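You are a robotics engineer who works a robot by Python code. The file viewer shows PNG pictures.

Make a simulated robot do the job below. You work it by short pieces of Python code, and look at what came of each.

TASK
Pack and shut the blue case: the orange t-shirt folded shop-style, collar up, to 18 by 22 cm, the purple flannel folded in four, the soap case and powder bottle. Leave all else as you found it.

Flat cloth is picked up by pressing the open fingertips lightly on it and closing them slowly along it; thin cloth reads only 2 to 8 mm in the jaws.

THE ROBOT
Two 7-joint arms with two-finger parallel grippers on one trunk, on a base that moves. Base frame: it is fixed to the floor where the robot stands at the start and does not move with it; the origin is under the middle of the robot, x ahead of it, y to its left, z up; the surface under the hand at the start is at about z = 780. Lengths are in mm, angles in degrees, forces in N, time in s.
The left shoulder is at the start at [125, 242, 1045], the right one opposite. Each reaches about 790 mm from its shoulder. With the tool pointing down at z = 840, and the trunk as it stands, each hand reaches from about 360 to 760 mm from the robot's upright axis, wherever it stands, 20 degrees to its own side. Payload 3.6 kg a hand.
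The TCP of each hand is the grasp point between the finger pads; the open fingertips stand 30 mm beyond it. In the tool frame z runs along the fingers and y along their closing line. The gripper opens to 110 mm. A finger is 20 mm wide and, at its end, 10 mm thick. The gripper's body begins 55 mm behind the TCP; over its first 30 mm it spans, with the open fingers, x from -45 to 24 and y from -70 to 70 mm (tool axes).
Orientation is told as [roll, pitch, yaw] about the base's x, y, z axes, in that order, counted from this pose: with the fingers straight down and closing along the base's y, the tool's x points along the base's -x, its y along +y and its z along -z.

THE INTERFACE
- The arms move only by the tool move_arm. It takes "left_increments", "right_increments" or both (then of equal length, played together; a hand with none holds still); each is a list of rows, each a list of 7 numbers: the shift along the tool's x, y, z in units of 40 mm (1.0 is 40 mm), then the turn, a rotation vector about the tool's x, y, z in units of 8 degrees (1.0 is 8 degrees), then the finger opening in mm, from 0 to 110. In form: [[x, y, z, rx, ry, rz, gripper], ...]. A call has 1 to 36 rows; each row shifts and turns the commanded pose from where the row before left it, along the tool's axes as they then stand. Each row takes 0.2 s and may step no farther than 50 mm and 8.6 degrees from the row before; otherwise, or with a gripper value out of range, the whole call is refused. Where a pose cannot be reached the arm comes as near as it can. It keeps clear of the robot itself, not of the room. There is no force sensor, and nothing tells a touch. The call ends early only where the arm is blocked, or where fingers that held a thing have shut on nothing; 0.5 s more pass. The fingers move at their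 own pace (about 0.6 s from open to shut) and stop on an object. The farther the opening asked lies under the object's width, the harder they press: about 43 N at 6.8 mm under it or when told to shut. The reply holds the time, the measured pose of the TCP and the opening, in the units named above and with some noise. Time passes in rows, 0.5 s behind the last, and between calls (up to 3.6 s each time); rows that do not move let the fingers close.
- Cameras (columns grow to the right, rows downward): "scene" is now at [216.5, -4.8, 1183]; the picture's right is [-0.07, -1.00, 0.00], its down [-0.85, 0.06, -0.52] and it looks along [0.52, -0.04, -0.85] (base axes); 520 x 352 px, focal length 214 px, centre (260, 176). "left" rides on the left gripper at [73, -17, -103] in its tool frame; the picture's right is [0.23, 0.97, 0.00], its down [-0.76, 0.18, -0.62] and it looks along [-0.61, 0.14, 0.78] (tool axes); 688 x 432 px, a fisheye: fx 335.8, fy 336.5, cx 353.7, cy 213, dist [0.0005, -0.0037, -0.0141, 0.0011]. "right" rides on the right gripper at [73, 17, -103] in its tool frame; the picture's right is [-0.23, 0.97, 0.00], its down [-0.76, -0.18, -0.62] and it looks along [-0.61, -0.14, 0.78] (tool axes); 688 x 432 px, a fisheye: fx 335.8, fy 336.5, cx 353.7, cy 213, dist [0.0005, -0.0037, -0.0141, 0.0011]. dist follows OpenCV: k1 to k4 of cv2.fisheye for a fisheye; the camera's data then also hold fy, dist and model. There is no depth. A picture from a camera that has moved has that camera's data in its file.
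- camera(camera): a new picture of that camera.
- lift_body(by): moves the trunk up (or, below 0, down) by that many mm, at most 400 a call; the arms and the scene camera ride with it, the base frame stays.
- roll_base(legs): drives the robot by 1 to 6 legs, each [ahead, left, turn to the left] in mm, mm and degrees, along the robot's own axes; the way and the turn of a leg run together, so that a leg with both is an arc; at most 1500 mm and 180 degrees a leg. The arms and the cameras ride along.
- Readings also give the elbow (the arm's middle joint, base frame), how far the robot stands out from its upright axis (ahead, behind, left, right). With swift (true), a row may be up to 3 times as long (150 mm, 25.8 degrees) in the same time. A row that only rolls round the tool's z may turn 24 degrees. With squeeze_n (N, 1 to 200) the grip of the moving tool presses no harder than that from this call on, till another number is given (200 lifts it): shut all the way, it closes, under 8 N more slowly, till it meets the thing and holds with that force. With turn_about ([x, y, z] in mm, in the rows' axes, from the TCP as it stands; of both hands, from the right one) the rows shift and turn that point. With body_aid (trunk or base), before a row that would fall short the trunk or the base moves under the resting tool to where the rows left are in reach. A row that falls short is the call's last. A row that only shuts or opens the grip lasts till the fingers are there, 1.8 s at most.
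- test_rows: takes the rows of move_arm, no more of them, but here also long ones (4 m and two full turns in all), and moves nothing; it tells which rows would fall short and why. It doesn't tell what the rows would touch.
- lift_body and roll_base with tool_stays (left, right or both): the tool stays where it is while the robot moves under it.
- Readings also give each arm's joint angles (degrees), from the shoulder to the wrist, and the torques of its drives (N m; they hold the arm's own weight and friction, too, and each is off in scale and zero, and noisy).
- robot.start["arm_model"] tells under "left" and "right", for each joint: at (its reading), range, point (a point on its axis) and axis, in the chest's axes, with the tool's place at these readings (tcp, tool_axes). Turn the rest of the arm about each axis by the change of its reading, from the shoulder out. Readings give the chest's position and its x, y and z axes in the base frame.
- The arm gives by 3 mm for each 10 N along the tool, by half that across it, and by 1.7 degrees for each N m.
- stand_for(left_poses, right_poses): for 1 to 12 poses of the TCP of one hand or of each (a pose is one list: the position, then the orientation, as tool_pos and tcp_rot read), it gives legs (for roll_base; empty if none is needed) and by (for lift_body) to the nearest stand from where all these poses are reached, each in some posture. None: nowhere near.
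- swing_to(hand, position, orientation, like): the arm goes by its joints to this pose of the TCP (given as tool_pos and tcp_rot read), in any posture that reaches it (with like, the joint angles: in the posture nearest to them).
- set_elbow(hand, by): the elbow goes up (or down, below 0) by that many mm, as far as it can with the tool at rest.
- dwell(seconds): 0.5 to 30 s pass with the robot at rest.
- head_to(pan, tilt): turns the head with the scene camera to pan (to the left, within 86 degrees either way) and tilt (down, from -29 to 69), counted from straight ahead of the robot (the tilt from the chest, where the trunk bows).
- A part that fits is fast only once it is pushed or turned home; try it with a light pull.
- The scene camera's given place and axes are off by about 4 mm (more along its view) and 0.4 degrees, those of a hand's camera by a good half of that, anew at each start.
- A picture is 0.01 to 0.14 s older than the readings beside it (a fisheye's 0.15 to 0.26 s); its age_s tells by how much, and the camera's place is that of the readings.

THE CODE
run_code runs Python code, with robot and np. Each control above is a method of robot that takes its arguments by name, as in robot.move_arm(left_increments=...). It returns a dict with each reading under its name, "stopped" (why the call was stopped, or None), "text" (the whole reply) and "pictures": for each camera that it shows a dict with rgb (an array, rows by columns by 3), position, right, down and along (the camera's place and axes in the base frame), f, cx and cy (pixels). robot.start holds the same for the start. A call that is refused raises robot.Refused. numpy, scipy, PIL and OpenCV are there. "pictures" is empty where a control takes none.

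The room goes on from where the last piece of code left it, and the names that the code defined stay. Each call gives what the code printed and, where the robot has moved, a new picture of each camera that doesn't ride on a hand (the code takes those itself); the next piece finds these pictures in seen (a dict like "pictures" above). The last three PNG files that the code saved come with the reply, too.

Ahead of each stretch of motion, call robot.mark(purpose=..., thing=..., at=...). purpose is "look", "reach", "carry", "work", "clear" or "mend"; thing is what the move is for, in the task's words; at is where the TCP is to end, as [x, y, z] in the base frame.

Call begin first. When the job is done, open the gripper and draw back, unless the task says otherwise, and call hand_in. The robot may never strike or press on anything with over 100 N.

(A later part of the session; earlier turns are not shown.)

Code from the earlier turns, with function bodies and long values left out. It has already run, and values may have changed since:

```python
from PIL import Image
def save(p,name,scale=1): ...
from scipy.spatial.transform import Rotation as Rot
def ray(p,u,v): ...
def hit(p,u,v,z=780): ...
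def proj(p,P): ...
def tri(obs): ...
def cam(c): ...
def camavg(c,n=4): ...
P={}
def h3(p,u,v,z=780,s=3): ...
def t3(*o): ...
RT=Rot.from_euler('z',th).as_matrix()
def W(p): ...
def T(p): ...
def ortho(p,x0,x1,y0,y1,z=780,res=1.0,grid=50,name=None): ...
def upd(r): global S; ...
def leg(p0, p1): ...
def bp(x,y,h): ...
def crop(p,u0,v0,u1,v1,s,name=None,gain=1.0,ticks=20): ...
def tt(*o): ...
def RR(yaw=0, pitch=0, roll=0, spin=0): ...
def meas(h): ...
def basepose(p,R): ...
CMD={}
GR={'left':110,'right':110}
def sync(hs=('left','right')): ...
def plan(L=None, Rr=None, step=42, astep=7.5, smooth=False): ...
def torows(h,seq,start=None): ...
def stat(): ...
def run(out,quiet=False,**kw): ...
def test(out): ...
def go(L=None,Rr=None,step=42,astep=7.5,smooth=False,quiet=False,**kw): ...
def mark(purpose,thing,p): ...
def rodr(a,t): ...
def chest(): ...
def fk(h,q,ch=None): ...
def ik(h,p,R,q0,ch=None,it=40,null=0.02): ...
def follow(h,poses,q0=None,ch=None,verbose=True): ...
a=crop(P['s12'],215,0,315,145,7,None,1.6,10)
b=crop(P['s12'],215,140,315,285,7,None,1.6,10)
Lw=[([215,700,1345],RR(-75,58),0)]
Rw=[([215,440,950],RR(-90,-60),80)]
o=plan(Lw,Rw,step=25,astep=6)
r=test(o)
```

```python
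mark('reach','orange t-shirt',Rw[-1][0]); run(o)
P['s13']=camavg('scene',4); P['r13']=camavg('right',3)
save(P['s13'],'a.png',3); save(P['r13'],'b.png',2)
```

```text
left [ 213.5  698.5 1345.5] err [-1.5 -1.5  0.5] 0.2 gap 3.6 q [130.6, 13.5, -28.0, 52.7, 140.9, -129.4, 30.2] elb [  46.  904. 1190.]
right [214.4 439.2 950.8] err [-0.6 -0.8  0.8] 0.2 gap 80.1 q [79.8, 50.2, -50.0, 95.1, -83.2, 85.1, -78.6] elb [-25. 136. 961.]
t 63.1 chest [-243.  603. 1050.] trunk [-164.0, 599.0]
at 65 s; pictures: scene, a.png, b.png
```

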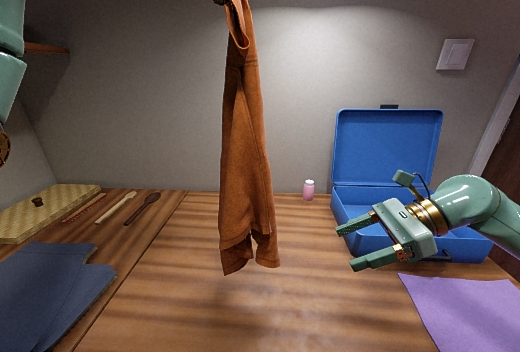

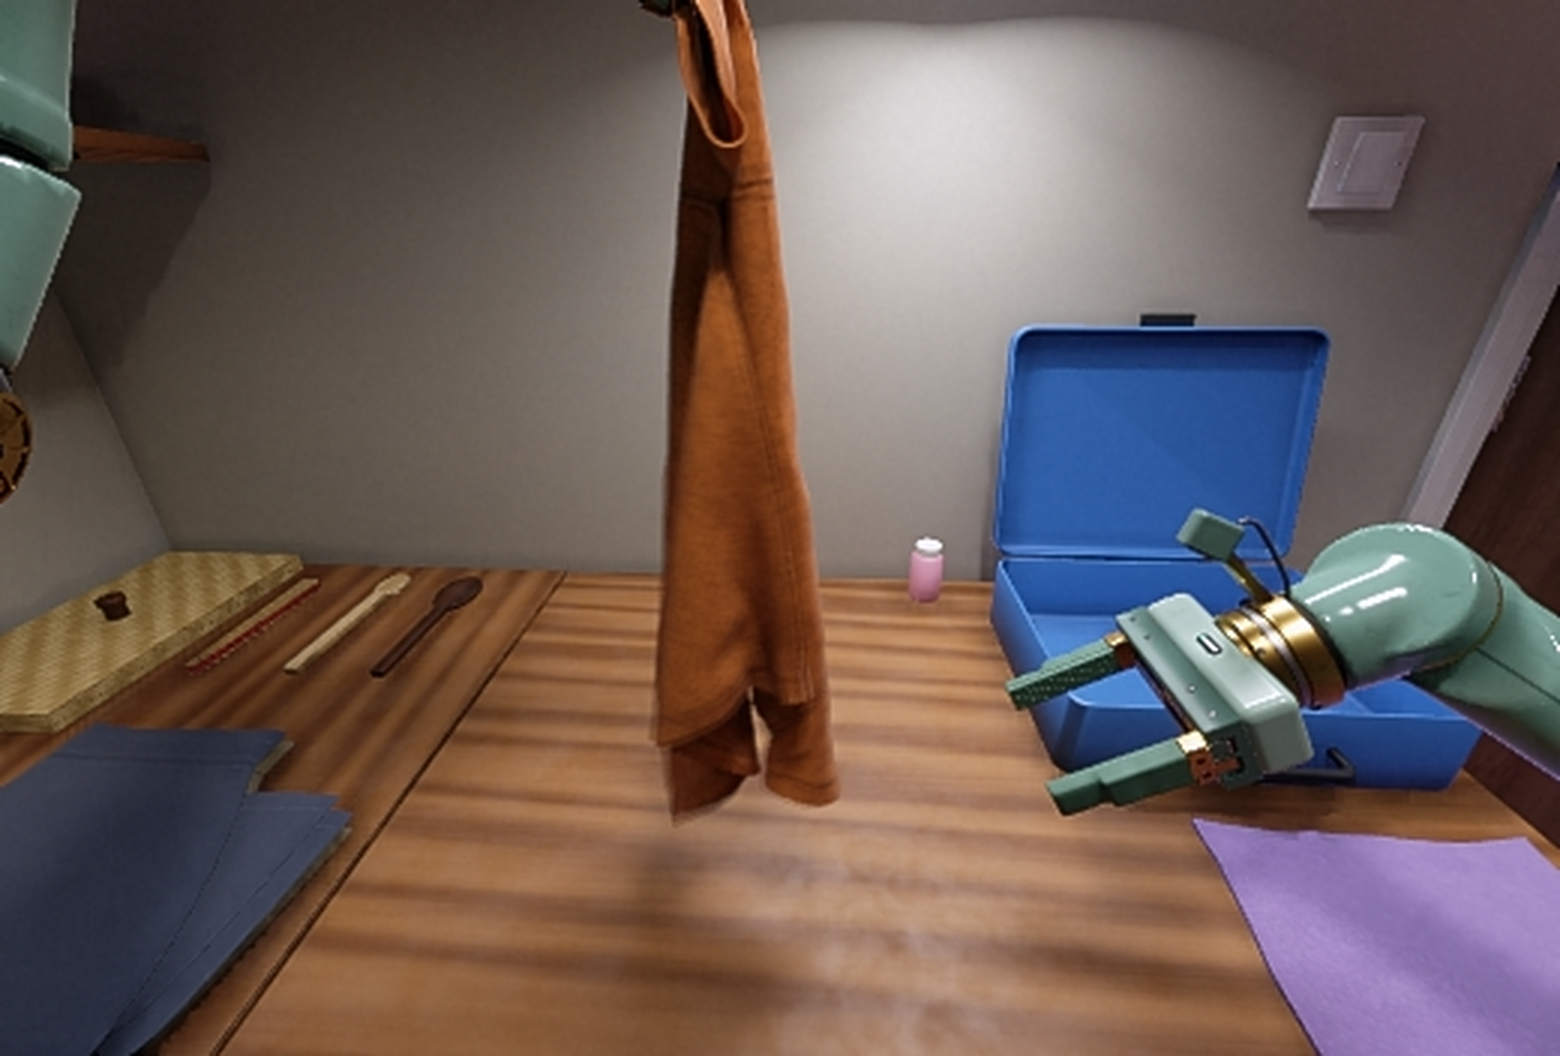

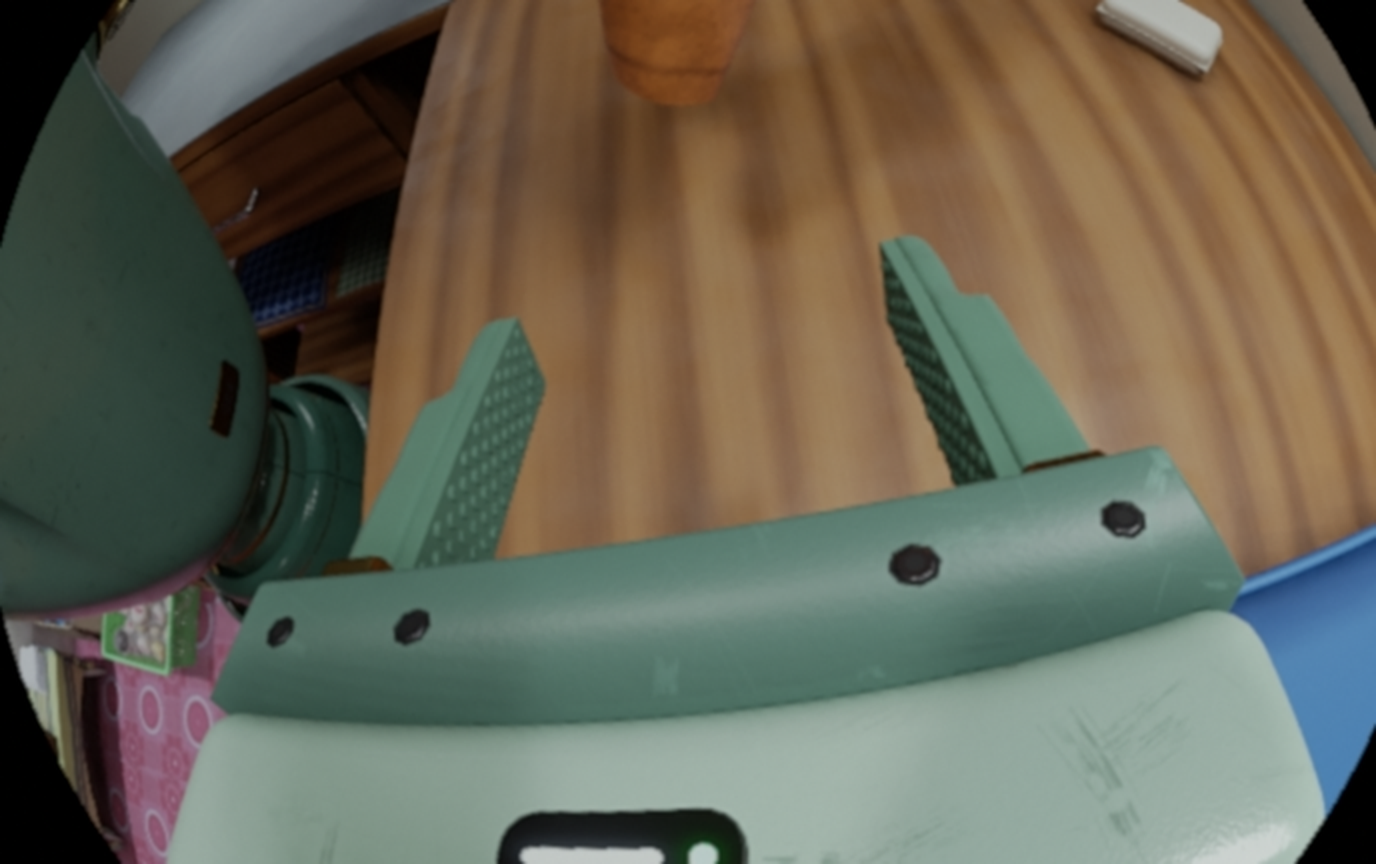

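```python
P['s13']=camavg('scene',6); P['r13']=camavg('right',3); P['l13']=camavg('left',4)
crop(P['s13'],205,170,295,285,9,'a.png',1.6,10)
save(P['l13'],'b.png',2)
crop(P['l12'],460,20,660,220,5,'c.png',1.8)
print(T(P['s13']['position']),T(P['l13']['position']),T(P['r13']['position']))
```

```text
[-109.48918638  608.2167772  1231.4       ] [ 164.35387     815.24680031 1338.3       ] [ 231.48380138  387.17383654 1064.8       ]
at 65 s; pictures: a.png, b.png, c.png
```

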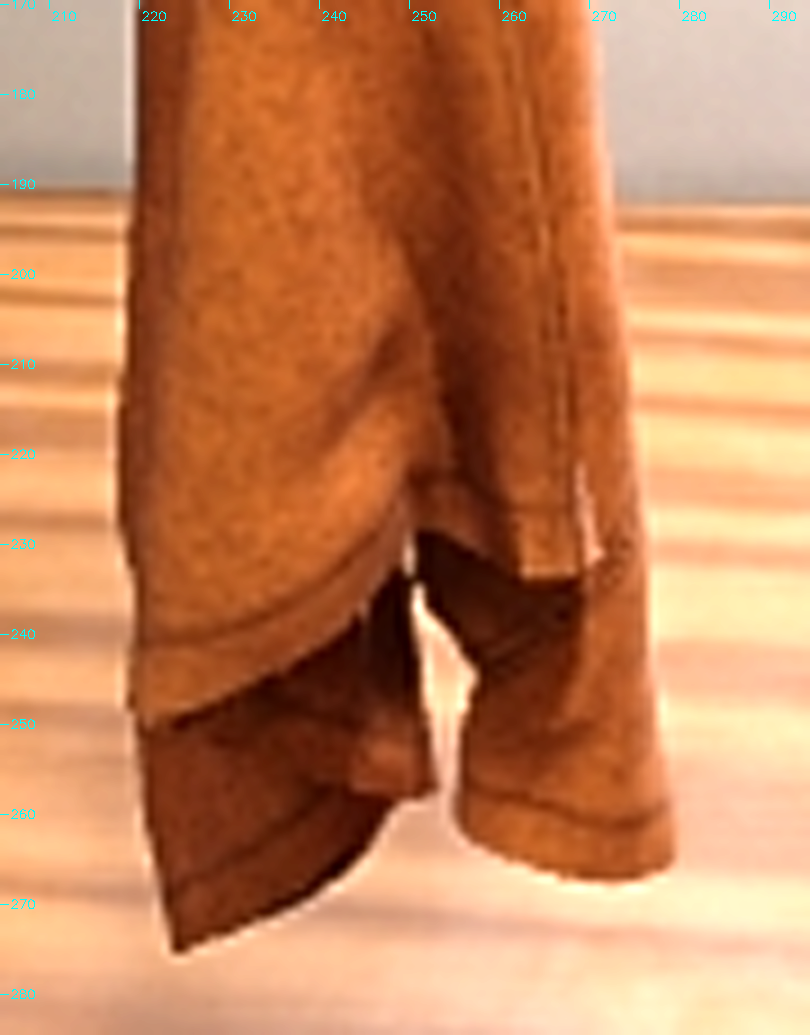

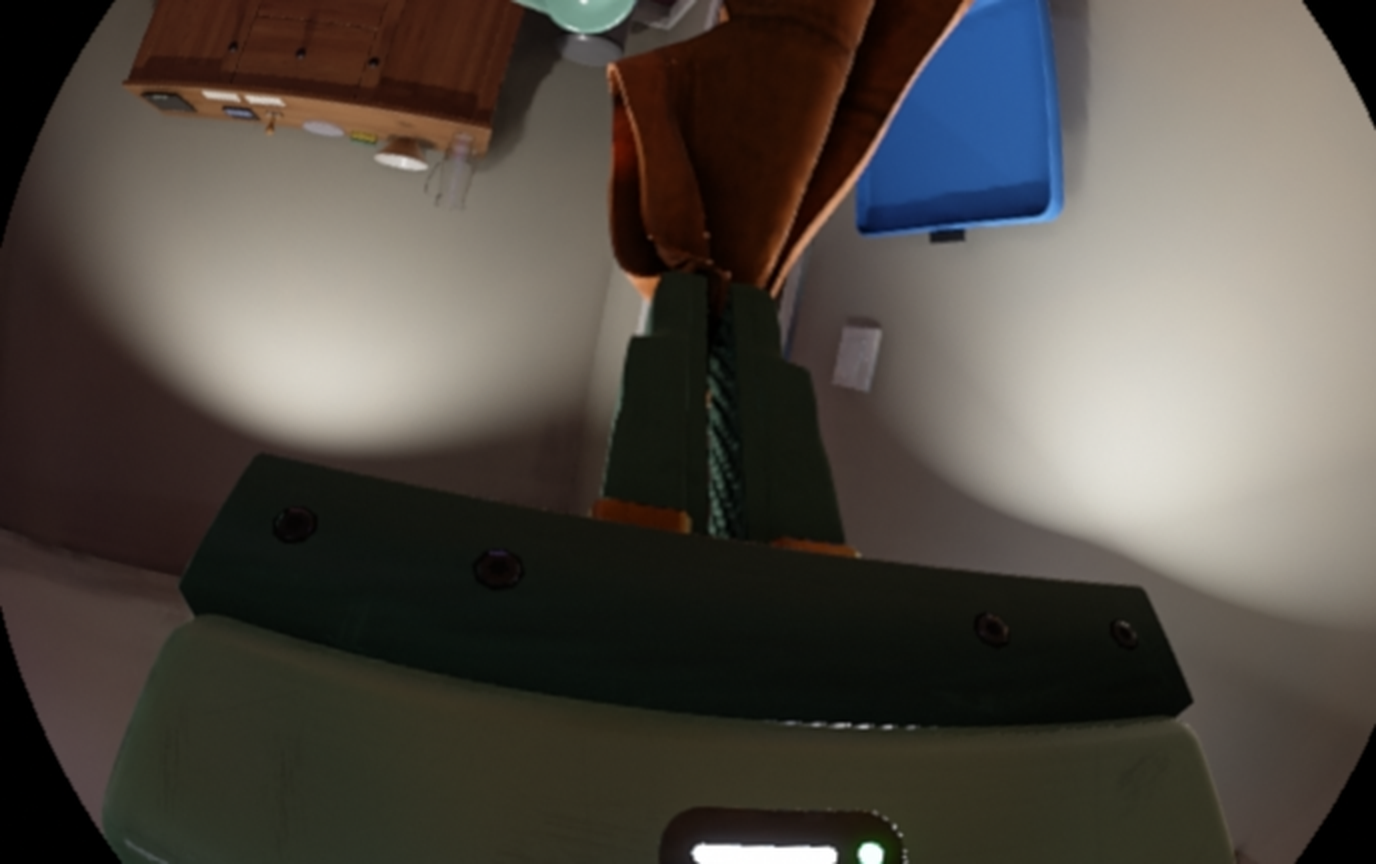

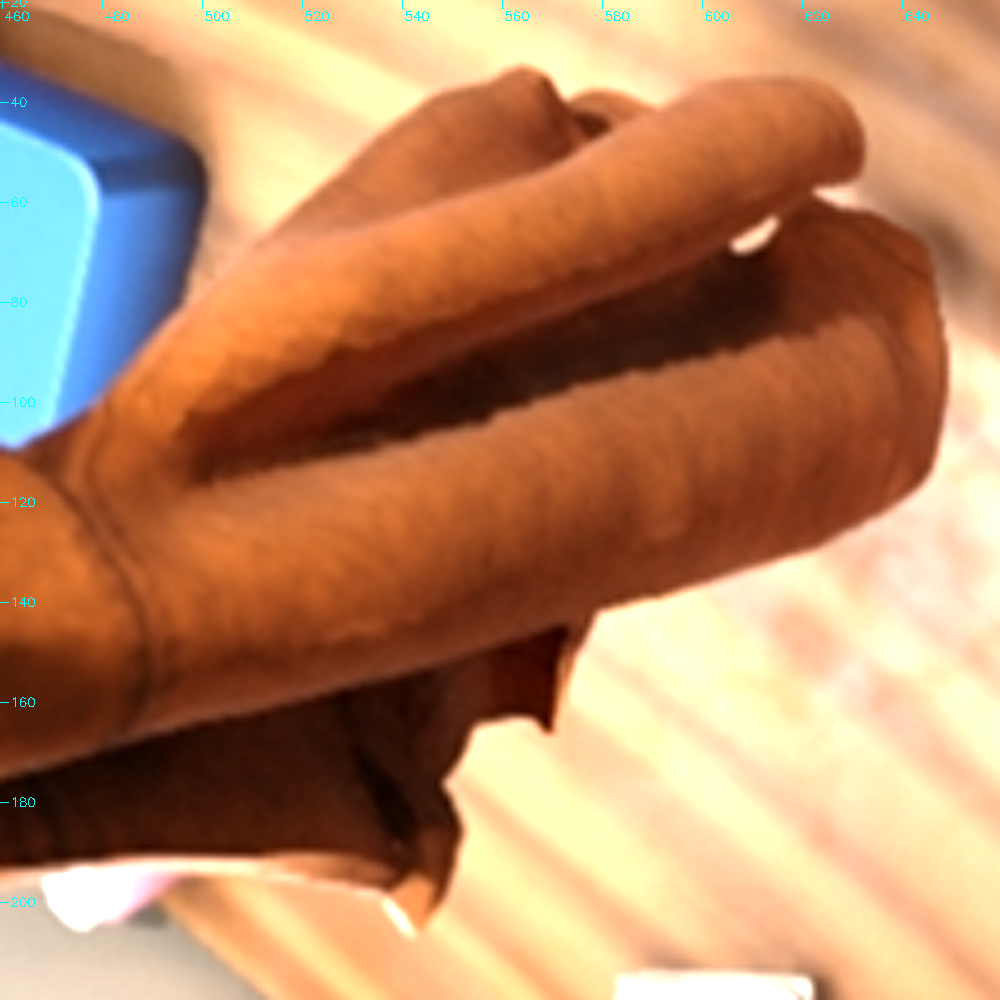

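```python
s12,l12,s13,r13=P['s12'],P['l12'],P['s13'],P['r13']
print('near corner',tt((s12,289,229),(l12,563,33)))
print('pleat',tt((s12,247,249),(l12,631,52)))
print('pleat2',tt((s12,287,258),(l12,578,38)),tt((s13,272,267),(r13,338,52)))
print('lowest',tt((s12,243,276),(l12,645,75)))
print('neck',tt((s12,238,121),(l12,542,206)))
print('armpit',tt((s12,262,80),(l12,476,112)),'cuff corner',tt((s12,279,65),(l12,423,79)))
d=RT.T@ray(l12,569,166); o=T(l12['position']); print([np.round(o+d*(z-o[2])/d[2]) for z in (850,900,950)])
d=RT.T@ray(s13,266,233); o=T(s13['position']); print([np.round(o+d*(z-o[2])/d[2]) for z in (930,950,970)])
```

```text
near corner (array([212.6, 569.7, 972.4]), [0.9, 0.9])
pleat (array([198. , 650.8, 931.9]), [2.0, 2.0])
pleat2 (array([222.6, 566. , 890.8]), [3.6, 3.6]) (array([204.5, 601. , 883.1]), [1.5, 1.5])
lowest (array([233.8, 666.1, 815.6]), [1.2, 1.2])
neck (array([ 326.1,  674.8, 1149.1]), [0.6, 0.6])
armpit (array([ 239.8,  624.6, 1225.1]), [1.6, 1.6]) cuff corner (array([ 224.7,  597.9, 1246.2]), [1.5, 1.5])
[array([445., 614., 850.]), array([417., 625., 900.]), array([388., 636., 950.])]
[array([249., 614., 930.]), array([225., 614., 950.]), array([202., 613., 970.])]
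at 65 s; pictures: none, as the robot has not moved
```

```python
Rw=[([135,500,985],RR(-130,-66),60),([125,600,998],RR(-172,-72),44)]
follow('right',Rw+[([185,612,980],RR(-172,-72)),([190,480,1080],RR(-130,-50)),([200,420,1150],RR(-90,-25))])
o=plan(None,Rw,smooth=1); r=test(o)
if 'every row' in r['text']:
    mark('reach','orange t-shirt',Rw[-1][0]); run(o)
    P['s14']=camavg('scene',4); P['r14']=camavg('right',3)
    save(P['s14'],'a.png',3); save(P['r14'],'b.png',2)
```

```text
right [135. 500. 985.] err 3.8 [  78.   59.  -53.  142. -140.   59.   20.] elb [-61. 105. 972.]
right [125. 600. 998.] err 98.4 [ 165.   -5. -124.  137. -158.   91.  121.] elb [ -45.  412. 1296.]
right [185. 612. 980.] err 0.0 [ 163.  -11. -134.  126. -159.   78.  129.] elb [ -38.  439. 1284.]
right [ 190.  480. 1080.] err 4.2 [ 158.   51. -120.  118.  -80.   44.    2.] elb [ -76.  136. 1203.]
right [ 200.  420. 1150.] err 0.0 [ 150.   38. -107.   76.  -77.  112.  -85.] elb [ -27.  193. 1219.]
right hand would fall short: row 7, 8, 9, 10, 11, 12 (row 7: joint 4 at its end (1 is at the shoulder); short by 8.0 mm and 4.0 degrees; another posture of the arm reaches the last pose; with body_aid the robot looks for a place from which the rows are in reach)
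at 65 s; pictures: scene
```

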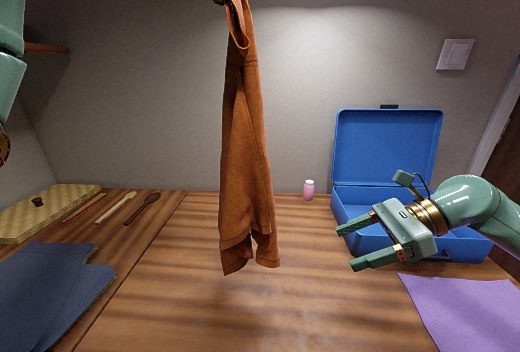

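```python
Lw=[([290,670,1350],RR(-30,60),0)]
Rw=[([215,510,1005],RR(-128,-68),46)]
follow('left',Lw); follow('right',Rw+[([280,600,980],RR(-135,-72))])
o=plan(Lw,Rw,step=16,astep=5); r=test(o)
if 'every row' in r['text']:
    mark('reach','orange t-shirt',Rw[-1][0]); run(o)
    P['s14']=camavg('scene',4); P['r14']=camavg('right',3)
    save(P['s14'],'a.png',3); save(P['r14'],'b.png',2)
```

```text
left [ 290.  670. 1350.] err 0.0 [141.  14. -60.  57. 109. -98.  49.] elb [  25.  897. 1227.]
right [ 215.  510. 1005.] err 0.0 [  82.   51.  -54.  124. -129.   55.    5.] elb [-23. 135. 969.]
right [280. 600. 980.] err 0.0 [  90.   33.  -69.  110. -154.   50.   28.] elb [ 41. 214. 970.]
every row is in reach
left [ 288.5  668.1 1351. ] err [-1.5 -1.9  1. ] 0.2 gap 3.6 q [134.3, 8.8, -42.0, 57.3, 99.3, -110.6, 52.2] elb [  43.  874. 1205.]
right [ 214.1  508.9 1005.7] err [-0.9 -1.1  0.7] 0.1 gap 45.9 q [77.3, 48.2, -47.0, 124.3, -130.1, 59.5, 1.5] elb [-22. 143. 950.]
t 67.8 chest [-243.  603. 1050.] trunk [-164.0, 599.0]
at 71 s; pictures: scene, a.png, b.png
```

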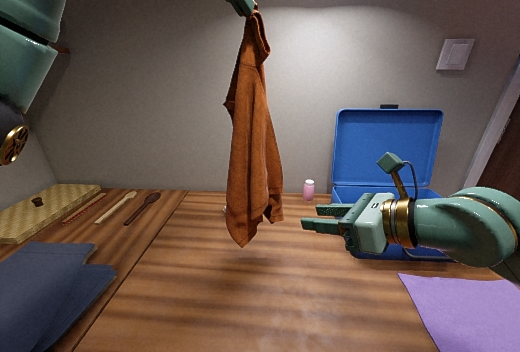

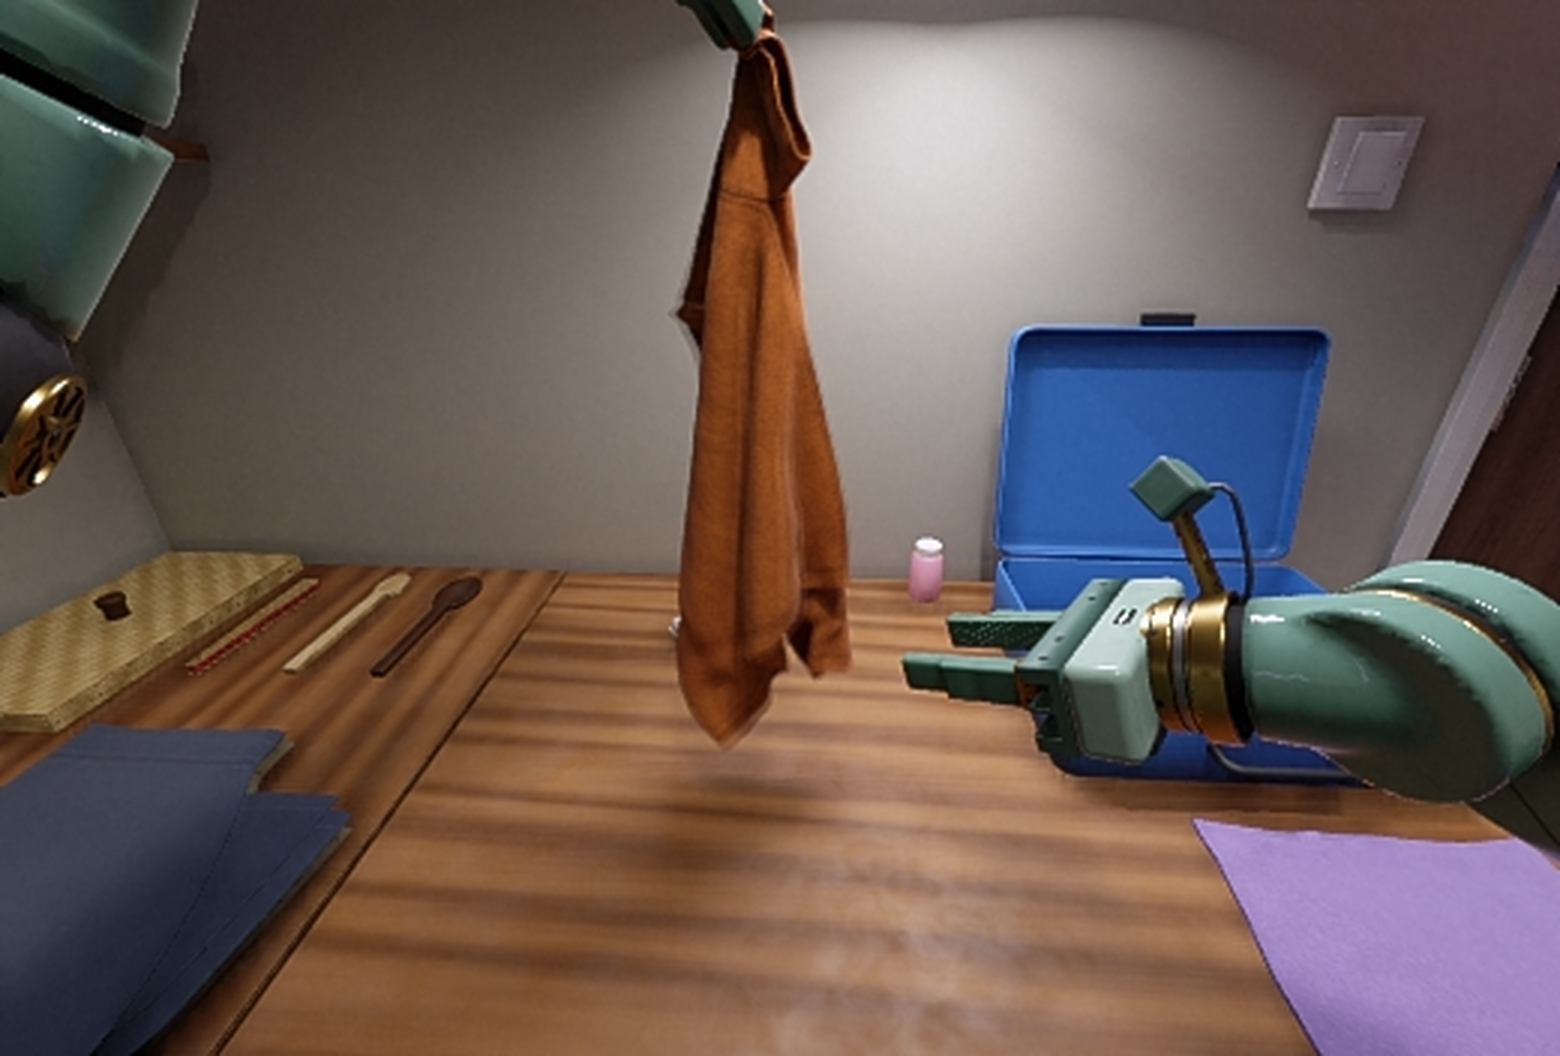

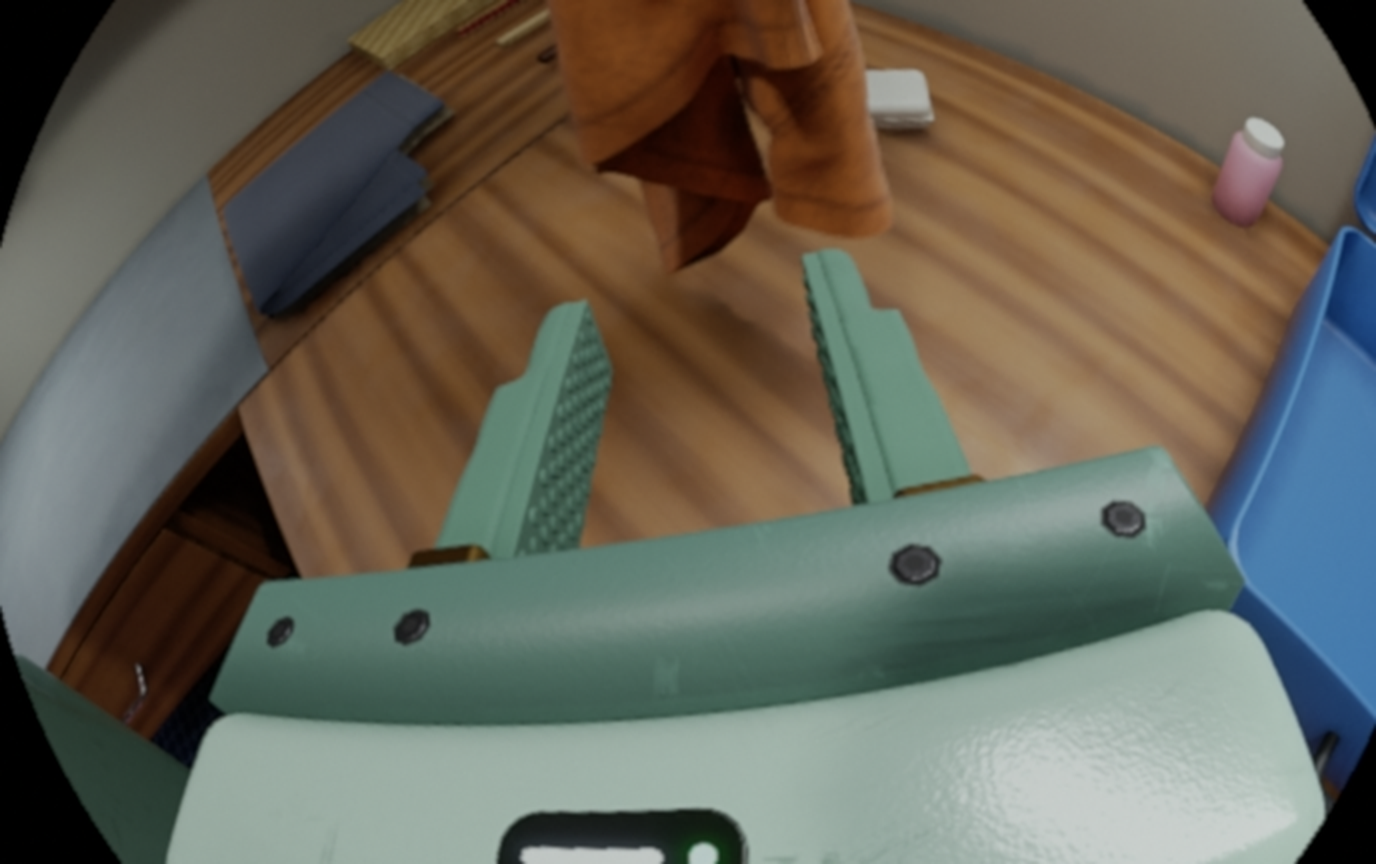

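```python
P['s14']=camavg('scene',5); P['r14']=camavg('right',4)
crop(P['s14'],220,160,300,255,10,'a.png',1.6,10)
crop(P['r14'],270,0,460,140,6,'b.png',1.6,10);
```

```text
at 71 s; pictures: a.png, b.png
```

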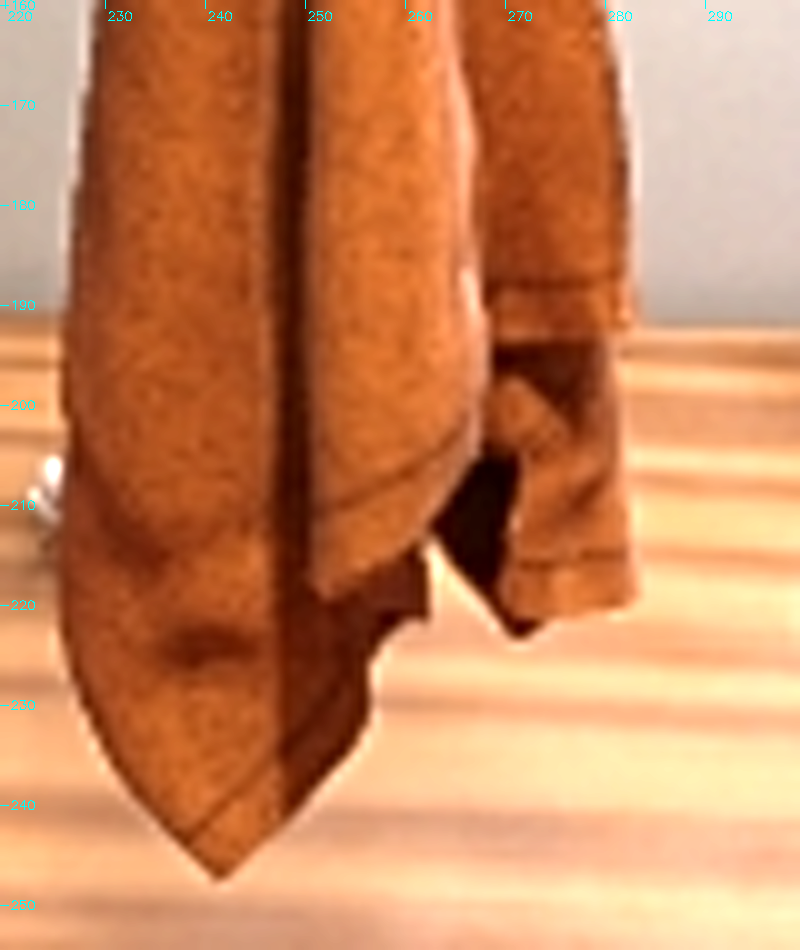

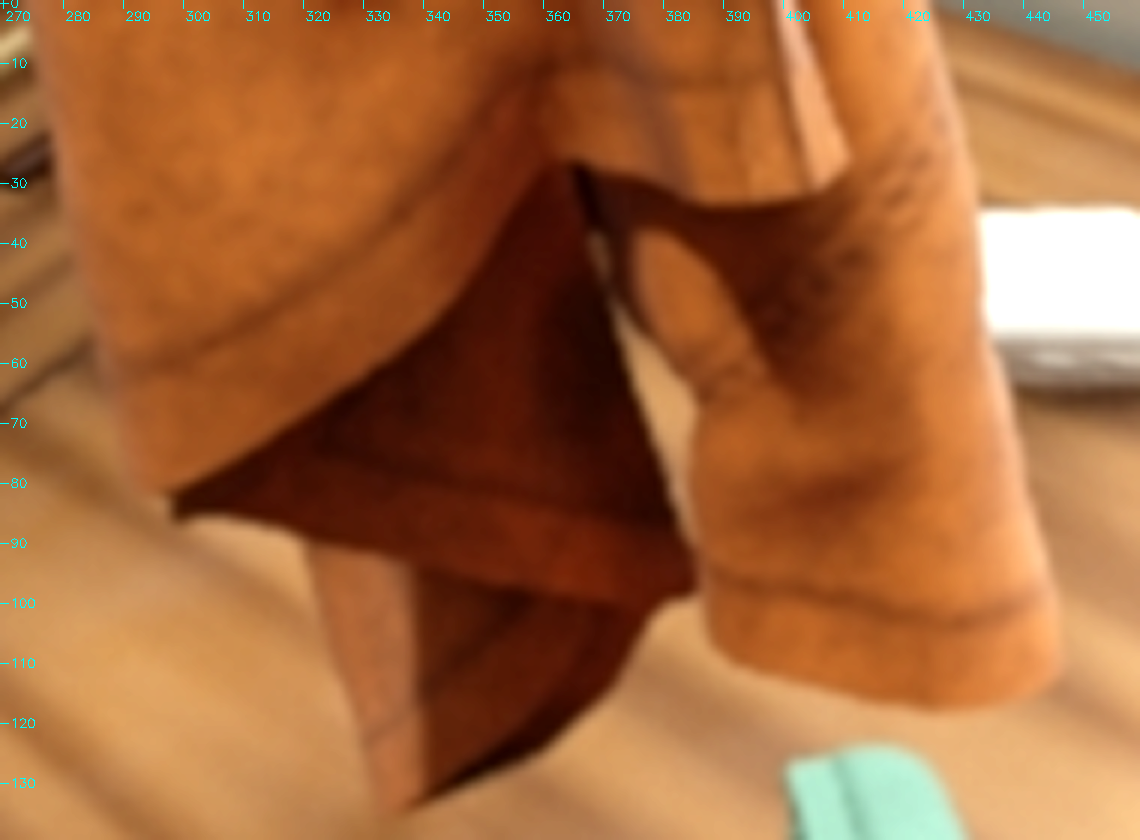

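```python
s14,r14=P['s14'],P['r14']
print('corner',tt((s14,281.5,192.5),(r14,401,32)))
print('hem left of corner',tt((s14,270,193),(r14,366,27)),tt((s14,277,193),(r14,386,34)))
print('pleat bottom',tt((s14,281,220),(r14,425,117)), 'dimple',tt((s14,277,209),(r14,408,83)),'shadow tip',tt((s14,277,202),(r14,398,62)))
print('left pleat',tt((s14,252,219),(r14,297,84)),'lowest',tt((s14,241.5,247),(r14,335,134)))
```

```text
corner (array([319.3, 581.9, 993.1]), [3.3, 3.3])
hem left of corner (array([313.2, 607.9, 993.5]), [2.4, 2.4]) (array([315.7, 591.9, 991.9]), [1.8, 1.8])
pleat bottom (array([332.3, 579.3, 905.4]), [2.3, 2.3]) dimple (array([327.9, 590.2, 940.6]), [2.0, 2.0]) shadow tip (array([321.5, 591.1, 964.6]), [2.1, 2.1])
left pleat (array([265.6, 645.9, 956.9]), [3.6, 3.6]) lowest (array([295.1, 676.8, 848.8]), [3.6, 3.6])
at 71 s; pictures: none, as the robot has not moved
```

```python
Rg=RR(-120,-80); dv=Rg[:,2]; nv=np.array([-.866,.5,0]); C=np.array([319.3,582,1005.])
pre=C+nv*13+dv*(-12-30)
mark('reach','orange t-shirt',C+nv*13-dv*12)
go(None,[(pre,Rg,36)],step=25)
P['s15']=camavg('scene',3); P['r15']=camavg('right',3)
crop(P['s15'],240,160,330,240,10,'a.png',1.4,10)
crop(P['r15'],240,0,480,200,5,'b.png',1.4,10);
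```

```text
left [ 288.4  668.3 1350.9] err [-1.6 -1.7  0.9] 0.2 gap 3.6 q [134.2, 8.9, -42.0, 57.4, 99.3, -110.6, 52.1] elb [  43.  874. 1205.]
right [ 286.4  551.9 1012.8] err [-1.  -0.7  0.5] 0.0 gap 36.0 q [76.0, 35.2, -46.4, 103.2, -111.3, 44.2, -22.1] elb [ 13. 199. 923.]
t 72.5 chest [-244.  603. 1050.] trunk [-164.0, 599.0]
at 73 s; pictures: scene, a.png, b.png
```

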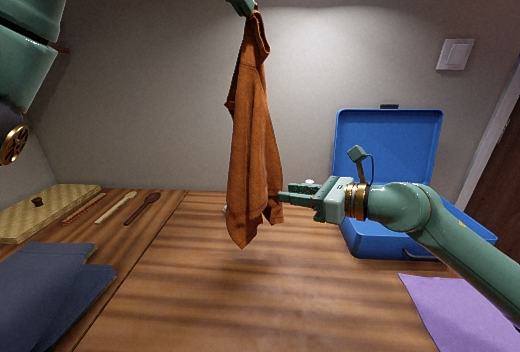

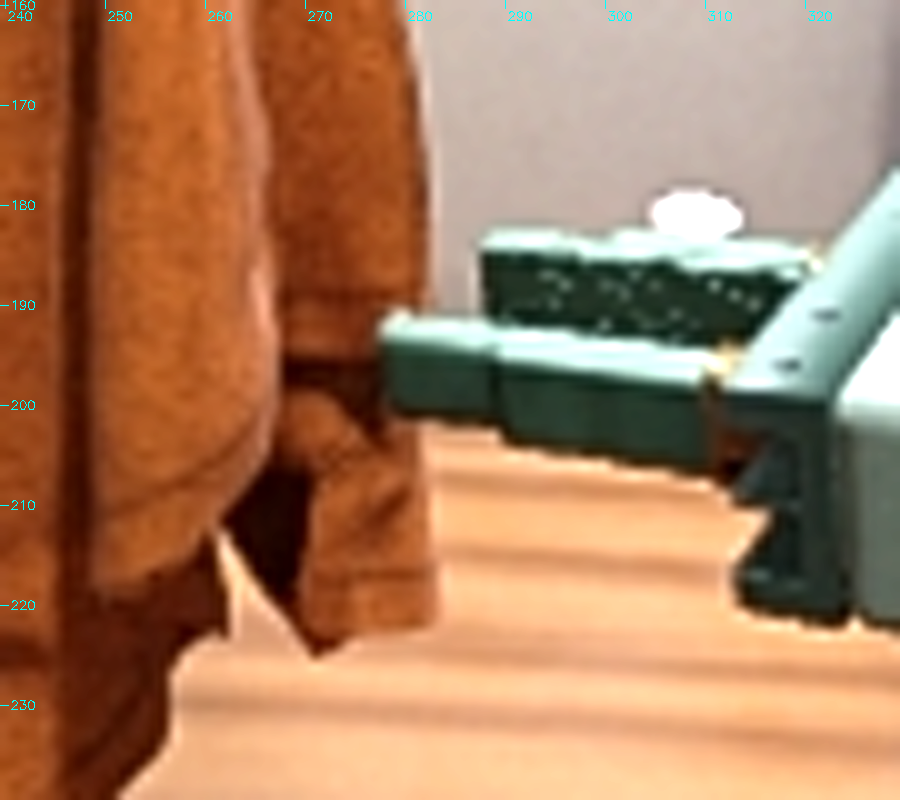

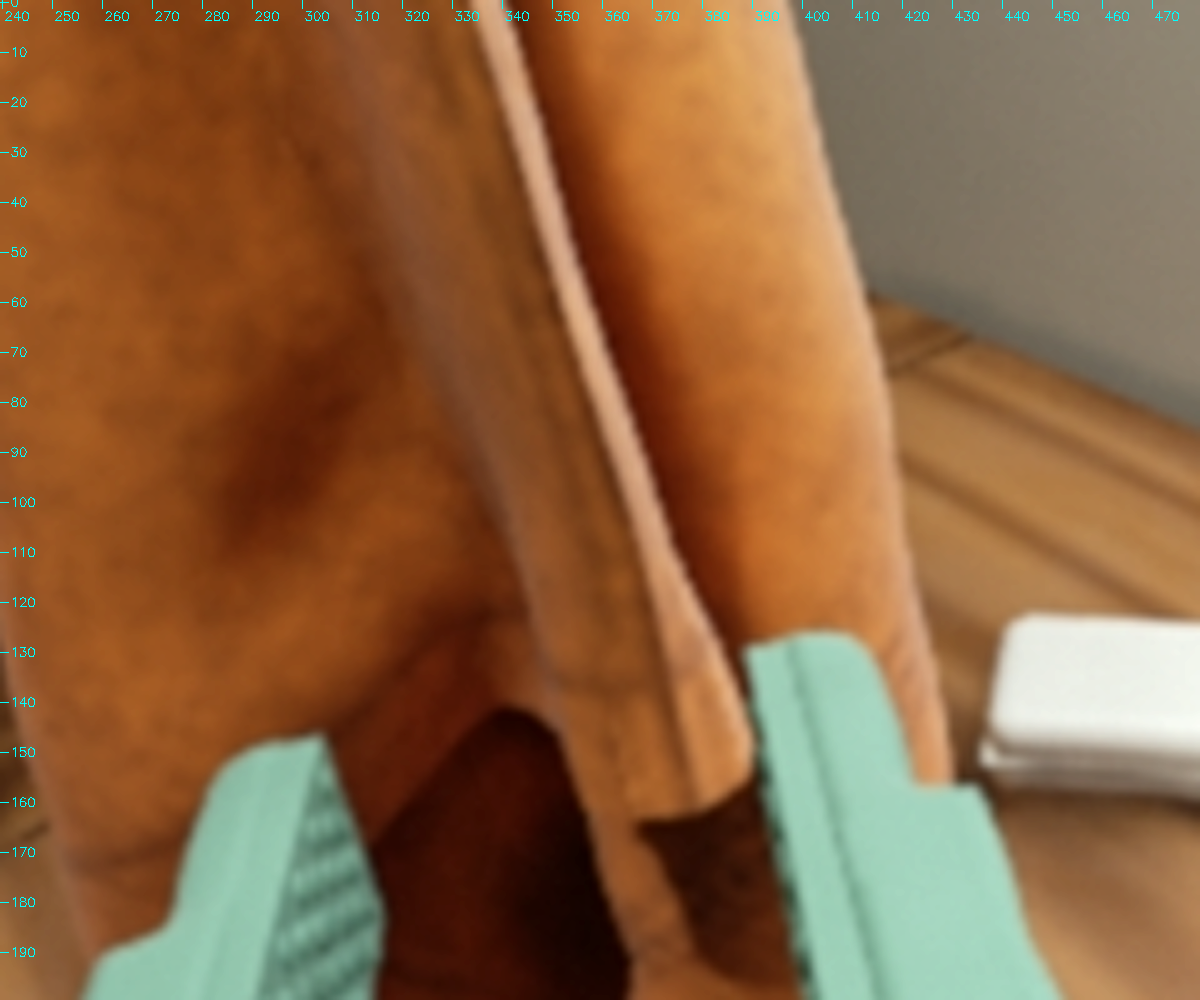

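```python
def intool(h,X): p,R=meas(h); return np.round(R.T@(X-p),1)
s15,r15=P['s15'],P['r15']
for a,b in [((282.5,195.5),(379,162)),((282,189),(375,137)),((268,195.5),(341,142))]:
    X,e=tt((s15,*a),(r15,*b)); print(X,e,intool('right',X))
X,e=tt((r14,401,32),(r15,379,162));print(X,e,intool('right',X))
X,e=tt((r14,411,27),(r15,390,151));print(X,e,intool('right',X))
X,e=tt((s15,287.5,184),(r15,389,130));print('tip',X,e,intool('right',X))
X,e=tt((s15,279,191),(r15,304,147));print('tip',X,e,intool('right',X))
```

```text
[313.6 581.1 989.4] [4.4, 4.4] [-16.3   9.   42.3]
[ 315.3  582.3 1004.6] [3.7, 3.7] [-1.   9.9 41.6]
[309.7 613.1 989.5] [3.1, 3.1] [-11.7 -10.4  67.7]
[ 308.5  569.7 1006.2] [0.5, 0.5] [-1.9 10.3 27.2]
[ 315.1  568.5 1007.8] [0.7, 0.7] [ 0.1 16.6 29.1]
tip [ 316.7  570.  1015.5] [2.5, 2.5] [ 8.  17.2 29.9]
tip [ 283.7  589.9 1015.6] [2.5, 2.5] [  8.2 -21.3  30.6]
at 73 s; pictures: none, as the robot has not moved
```

```python
p,R=CMD['right']
p1=p+R@np.array([-3,0,31.]); p2=p1+R@np.array([0,12,0.])
mark('reach','orange t-shirt',p2)
go(None,[(p1,None,36,3),(p2,None,12,3),(None,None,0,1)])
P['s16']=camavg('scene',2); P['r16']=camavg('right',2)
crop(P['s16'],240,160,330,240,8,'a.png',1.4,10)
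save(P['r16'],'b.png',2)
```

```text
left [ 288.8  668.5 1350.6] err [-1.2 -1.5  0.6] 0.2 gap 3.6 q [134.2, 8.9, -42.0, 57.4, 99.3, -110.6, 52.1] elb [  43.  874. 1205.]
right [ 311.7  571.7 1004.3] err [-1.1 -0.9  0.3] 0.3 gap 3.6 q [77.6, 30.1, -48.0, 95.8, -110.0, 43.4, -26.0] elb [ 28. 223. 923.]
t 79.7 chest [-243.  603. 1050.] trunk [-164.0, 599.0]
at 80 s; pictures: scene, a.png, b.png
```

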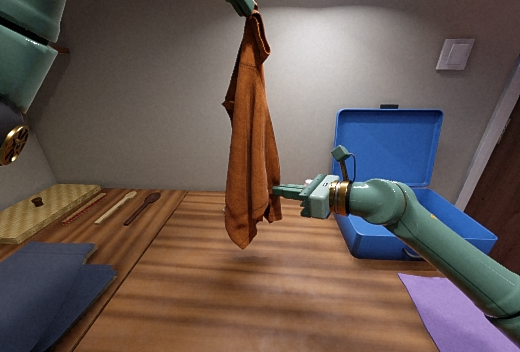

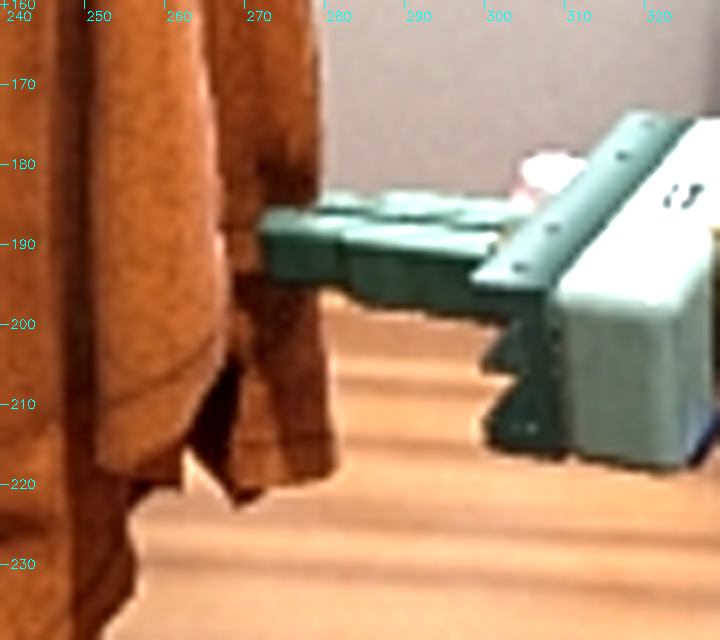

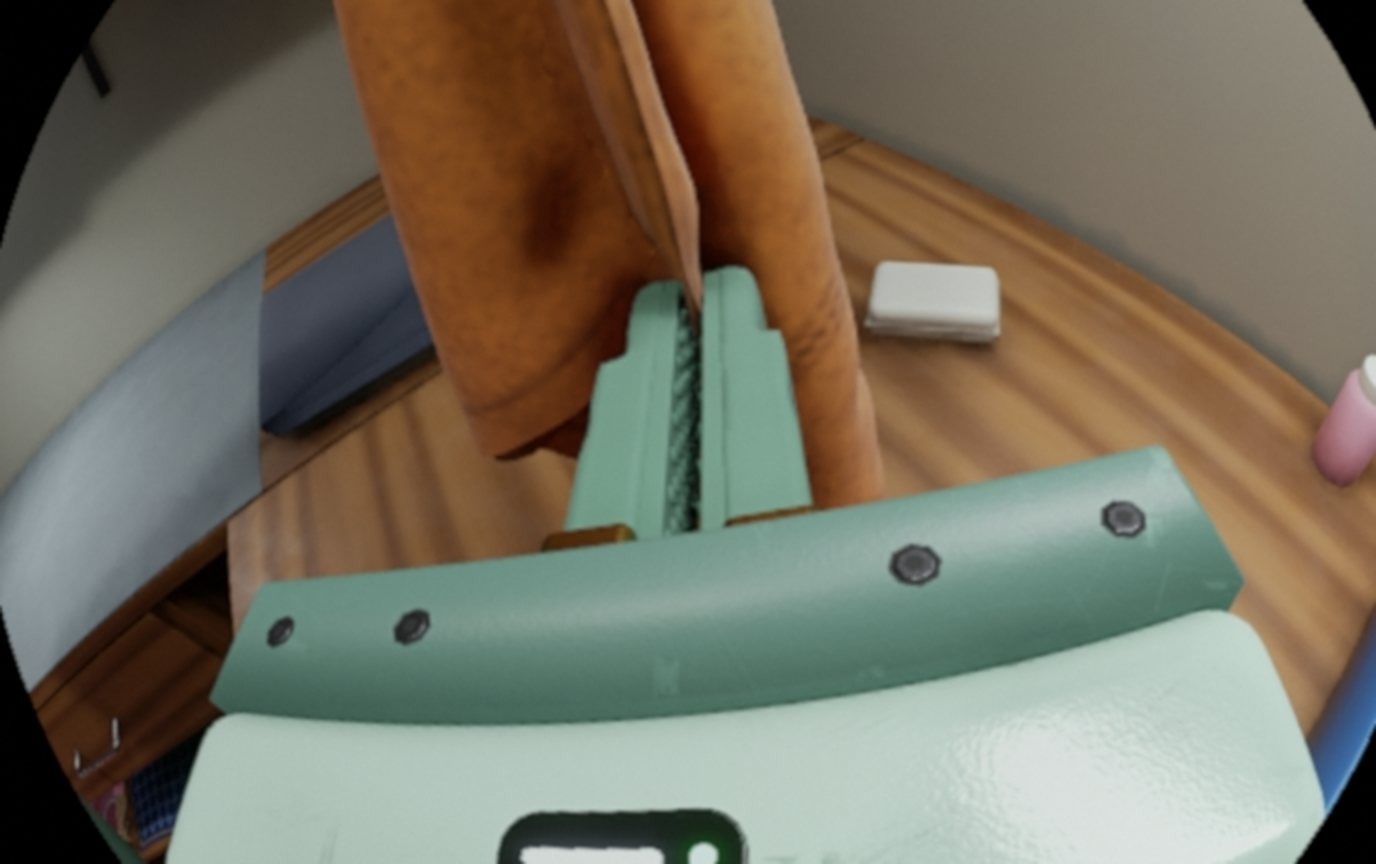

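```python
def tip(h,d=25): p,R=CMD[h]; return p+R[:,2]*d
def tcp(t,R,d=25): return np.array(t,float)-R[:,2]*d
def slerp(Ra,Rb,t): return Ra@Rot.from_rotvec(Rot.from_matrix(Ra.T@Rb).as_rotvec()*t).as_matrix()
def two(tL,tR,RL,RRt,n,slack=0):
    a0,b0=tip('left'),tip('right'); tL=np.array(tL,float); tR=np.array(tR,float)
    d0,d1=a0-b0,tL-tR; l0,l1=np.linalg.norm(d0),np.linalg.norm(d1); out={'left':[],'right':[]}
    ax=np.cross(d0,d1); an=np.arctan2(np.linalg.norm(ax),d0@d1); ax/=max(np.linalg.norm(ax),1e-9)
    for i in range(1,n+1):
        t=i/n; t=.5*t+.5*(t*t*(3-2*t)); m=(a0+b0)/2*(1-t)+(tL+tR)/2*t
        d=Rot.from_rotvec(ax*an*t).apply(d0/l0)*(l0+(l1-l0)*t-slack*np.sin(np.pi*t))
        A=slerp(CMD['left'][1],RL,t); B=slerp(CMD['right'][1],RRt,t)
        out['left'].append((tcp(m+d/2,A),A,GR['left'])); out['right'].append((tcp(m-d/2,B),B,GR['right']))
    return out
print(np.linalg.norm(tip('left')-tip('right')))
o=two([235,815,1265],[235,485,1200],RR(-85,40),RR(-90,-35),14,15)
print(np.linalg.norm([330,65]))
r=test(o)
if 'every row' in r['text']:
    mark('work','orange t-shirt',o['right'][-1][0]); run(o)
    P['s17']=camavg('scene',4); save(P['s17'],'a.png',3)
```

```text
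344.5026009857722
336.34060117684277
left hand would fall short: row 12, 13, 14 (row 12: joint 5, 6 at its end (1 is at the shoulder); short by 10.0 mm and 4.0 degrees; another posture of the arm reaches the last pose; with body_aid the robot looks for a place from which the rows are in reach)
at 80 s; pictures: scene
```

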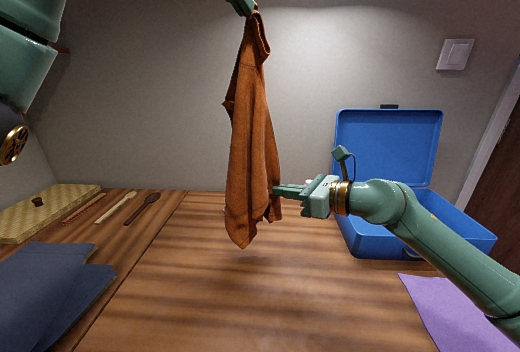

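```python
o=two([235,815,1265],[235,485,1200],RR(-90,30,35),RR(-90,-30,20),14,15)
r=test(o)
if 'every row' in r['text']:
    mark('work','orange t-shirt',o['right'][-1][0]); run(o)
    P['s17']=camavg('scene',4); save(P['s17'],'a.png',3)
```

```text
every row is in reach
left [ 218.9  823.9 1283. ] err [-1.8 -1.4  0.3] 0.3 gap 3.9 q [127.9, 33.4, -40.3, 77.8, 138.8, -140.5, 21.7] elb [  21. 1001. 1161.]
right [ 225.7  472.  1221.2] err [-0.8 -1.3  0.9] 0.2 gap 3.6 q [137.1, 32.4, -71.5, 75.8, -106.7, 112.9, -67.0] elb [  11.  217. 1191.]
t 83.0 chest [-243.  603. 1050.] trunk [-164.0, 599.0]
at 86 s; pictures: scene, a.png
```

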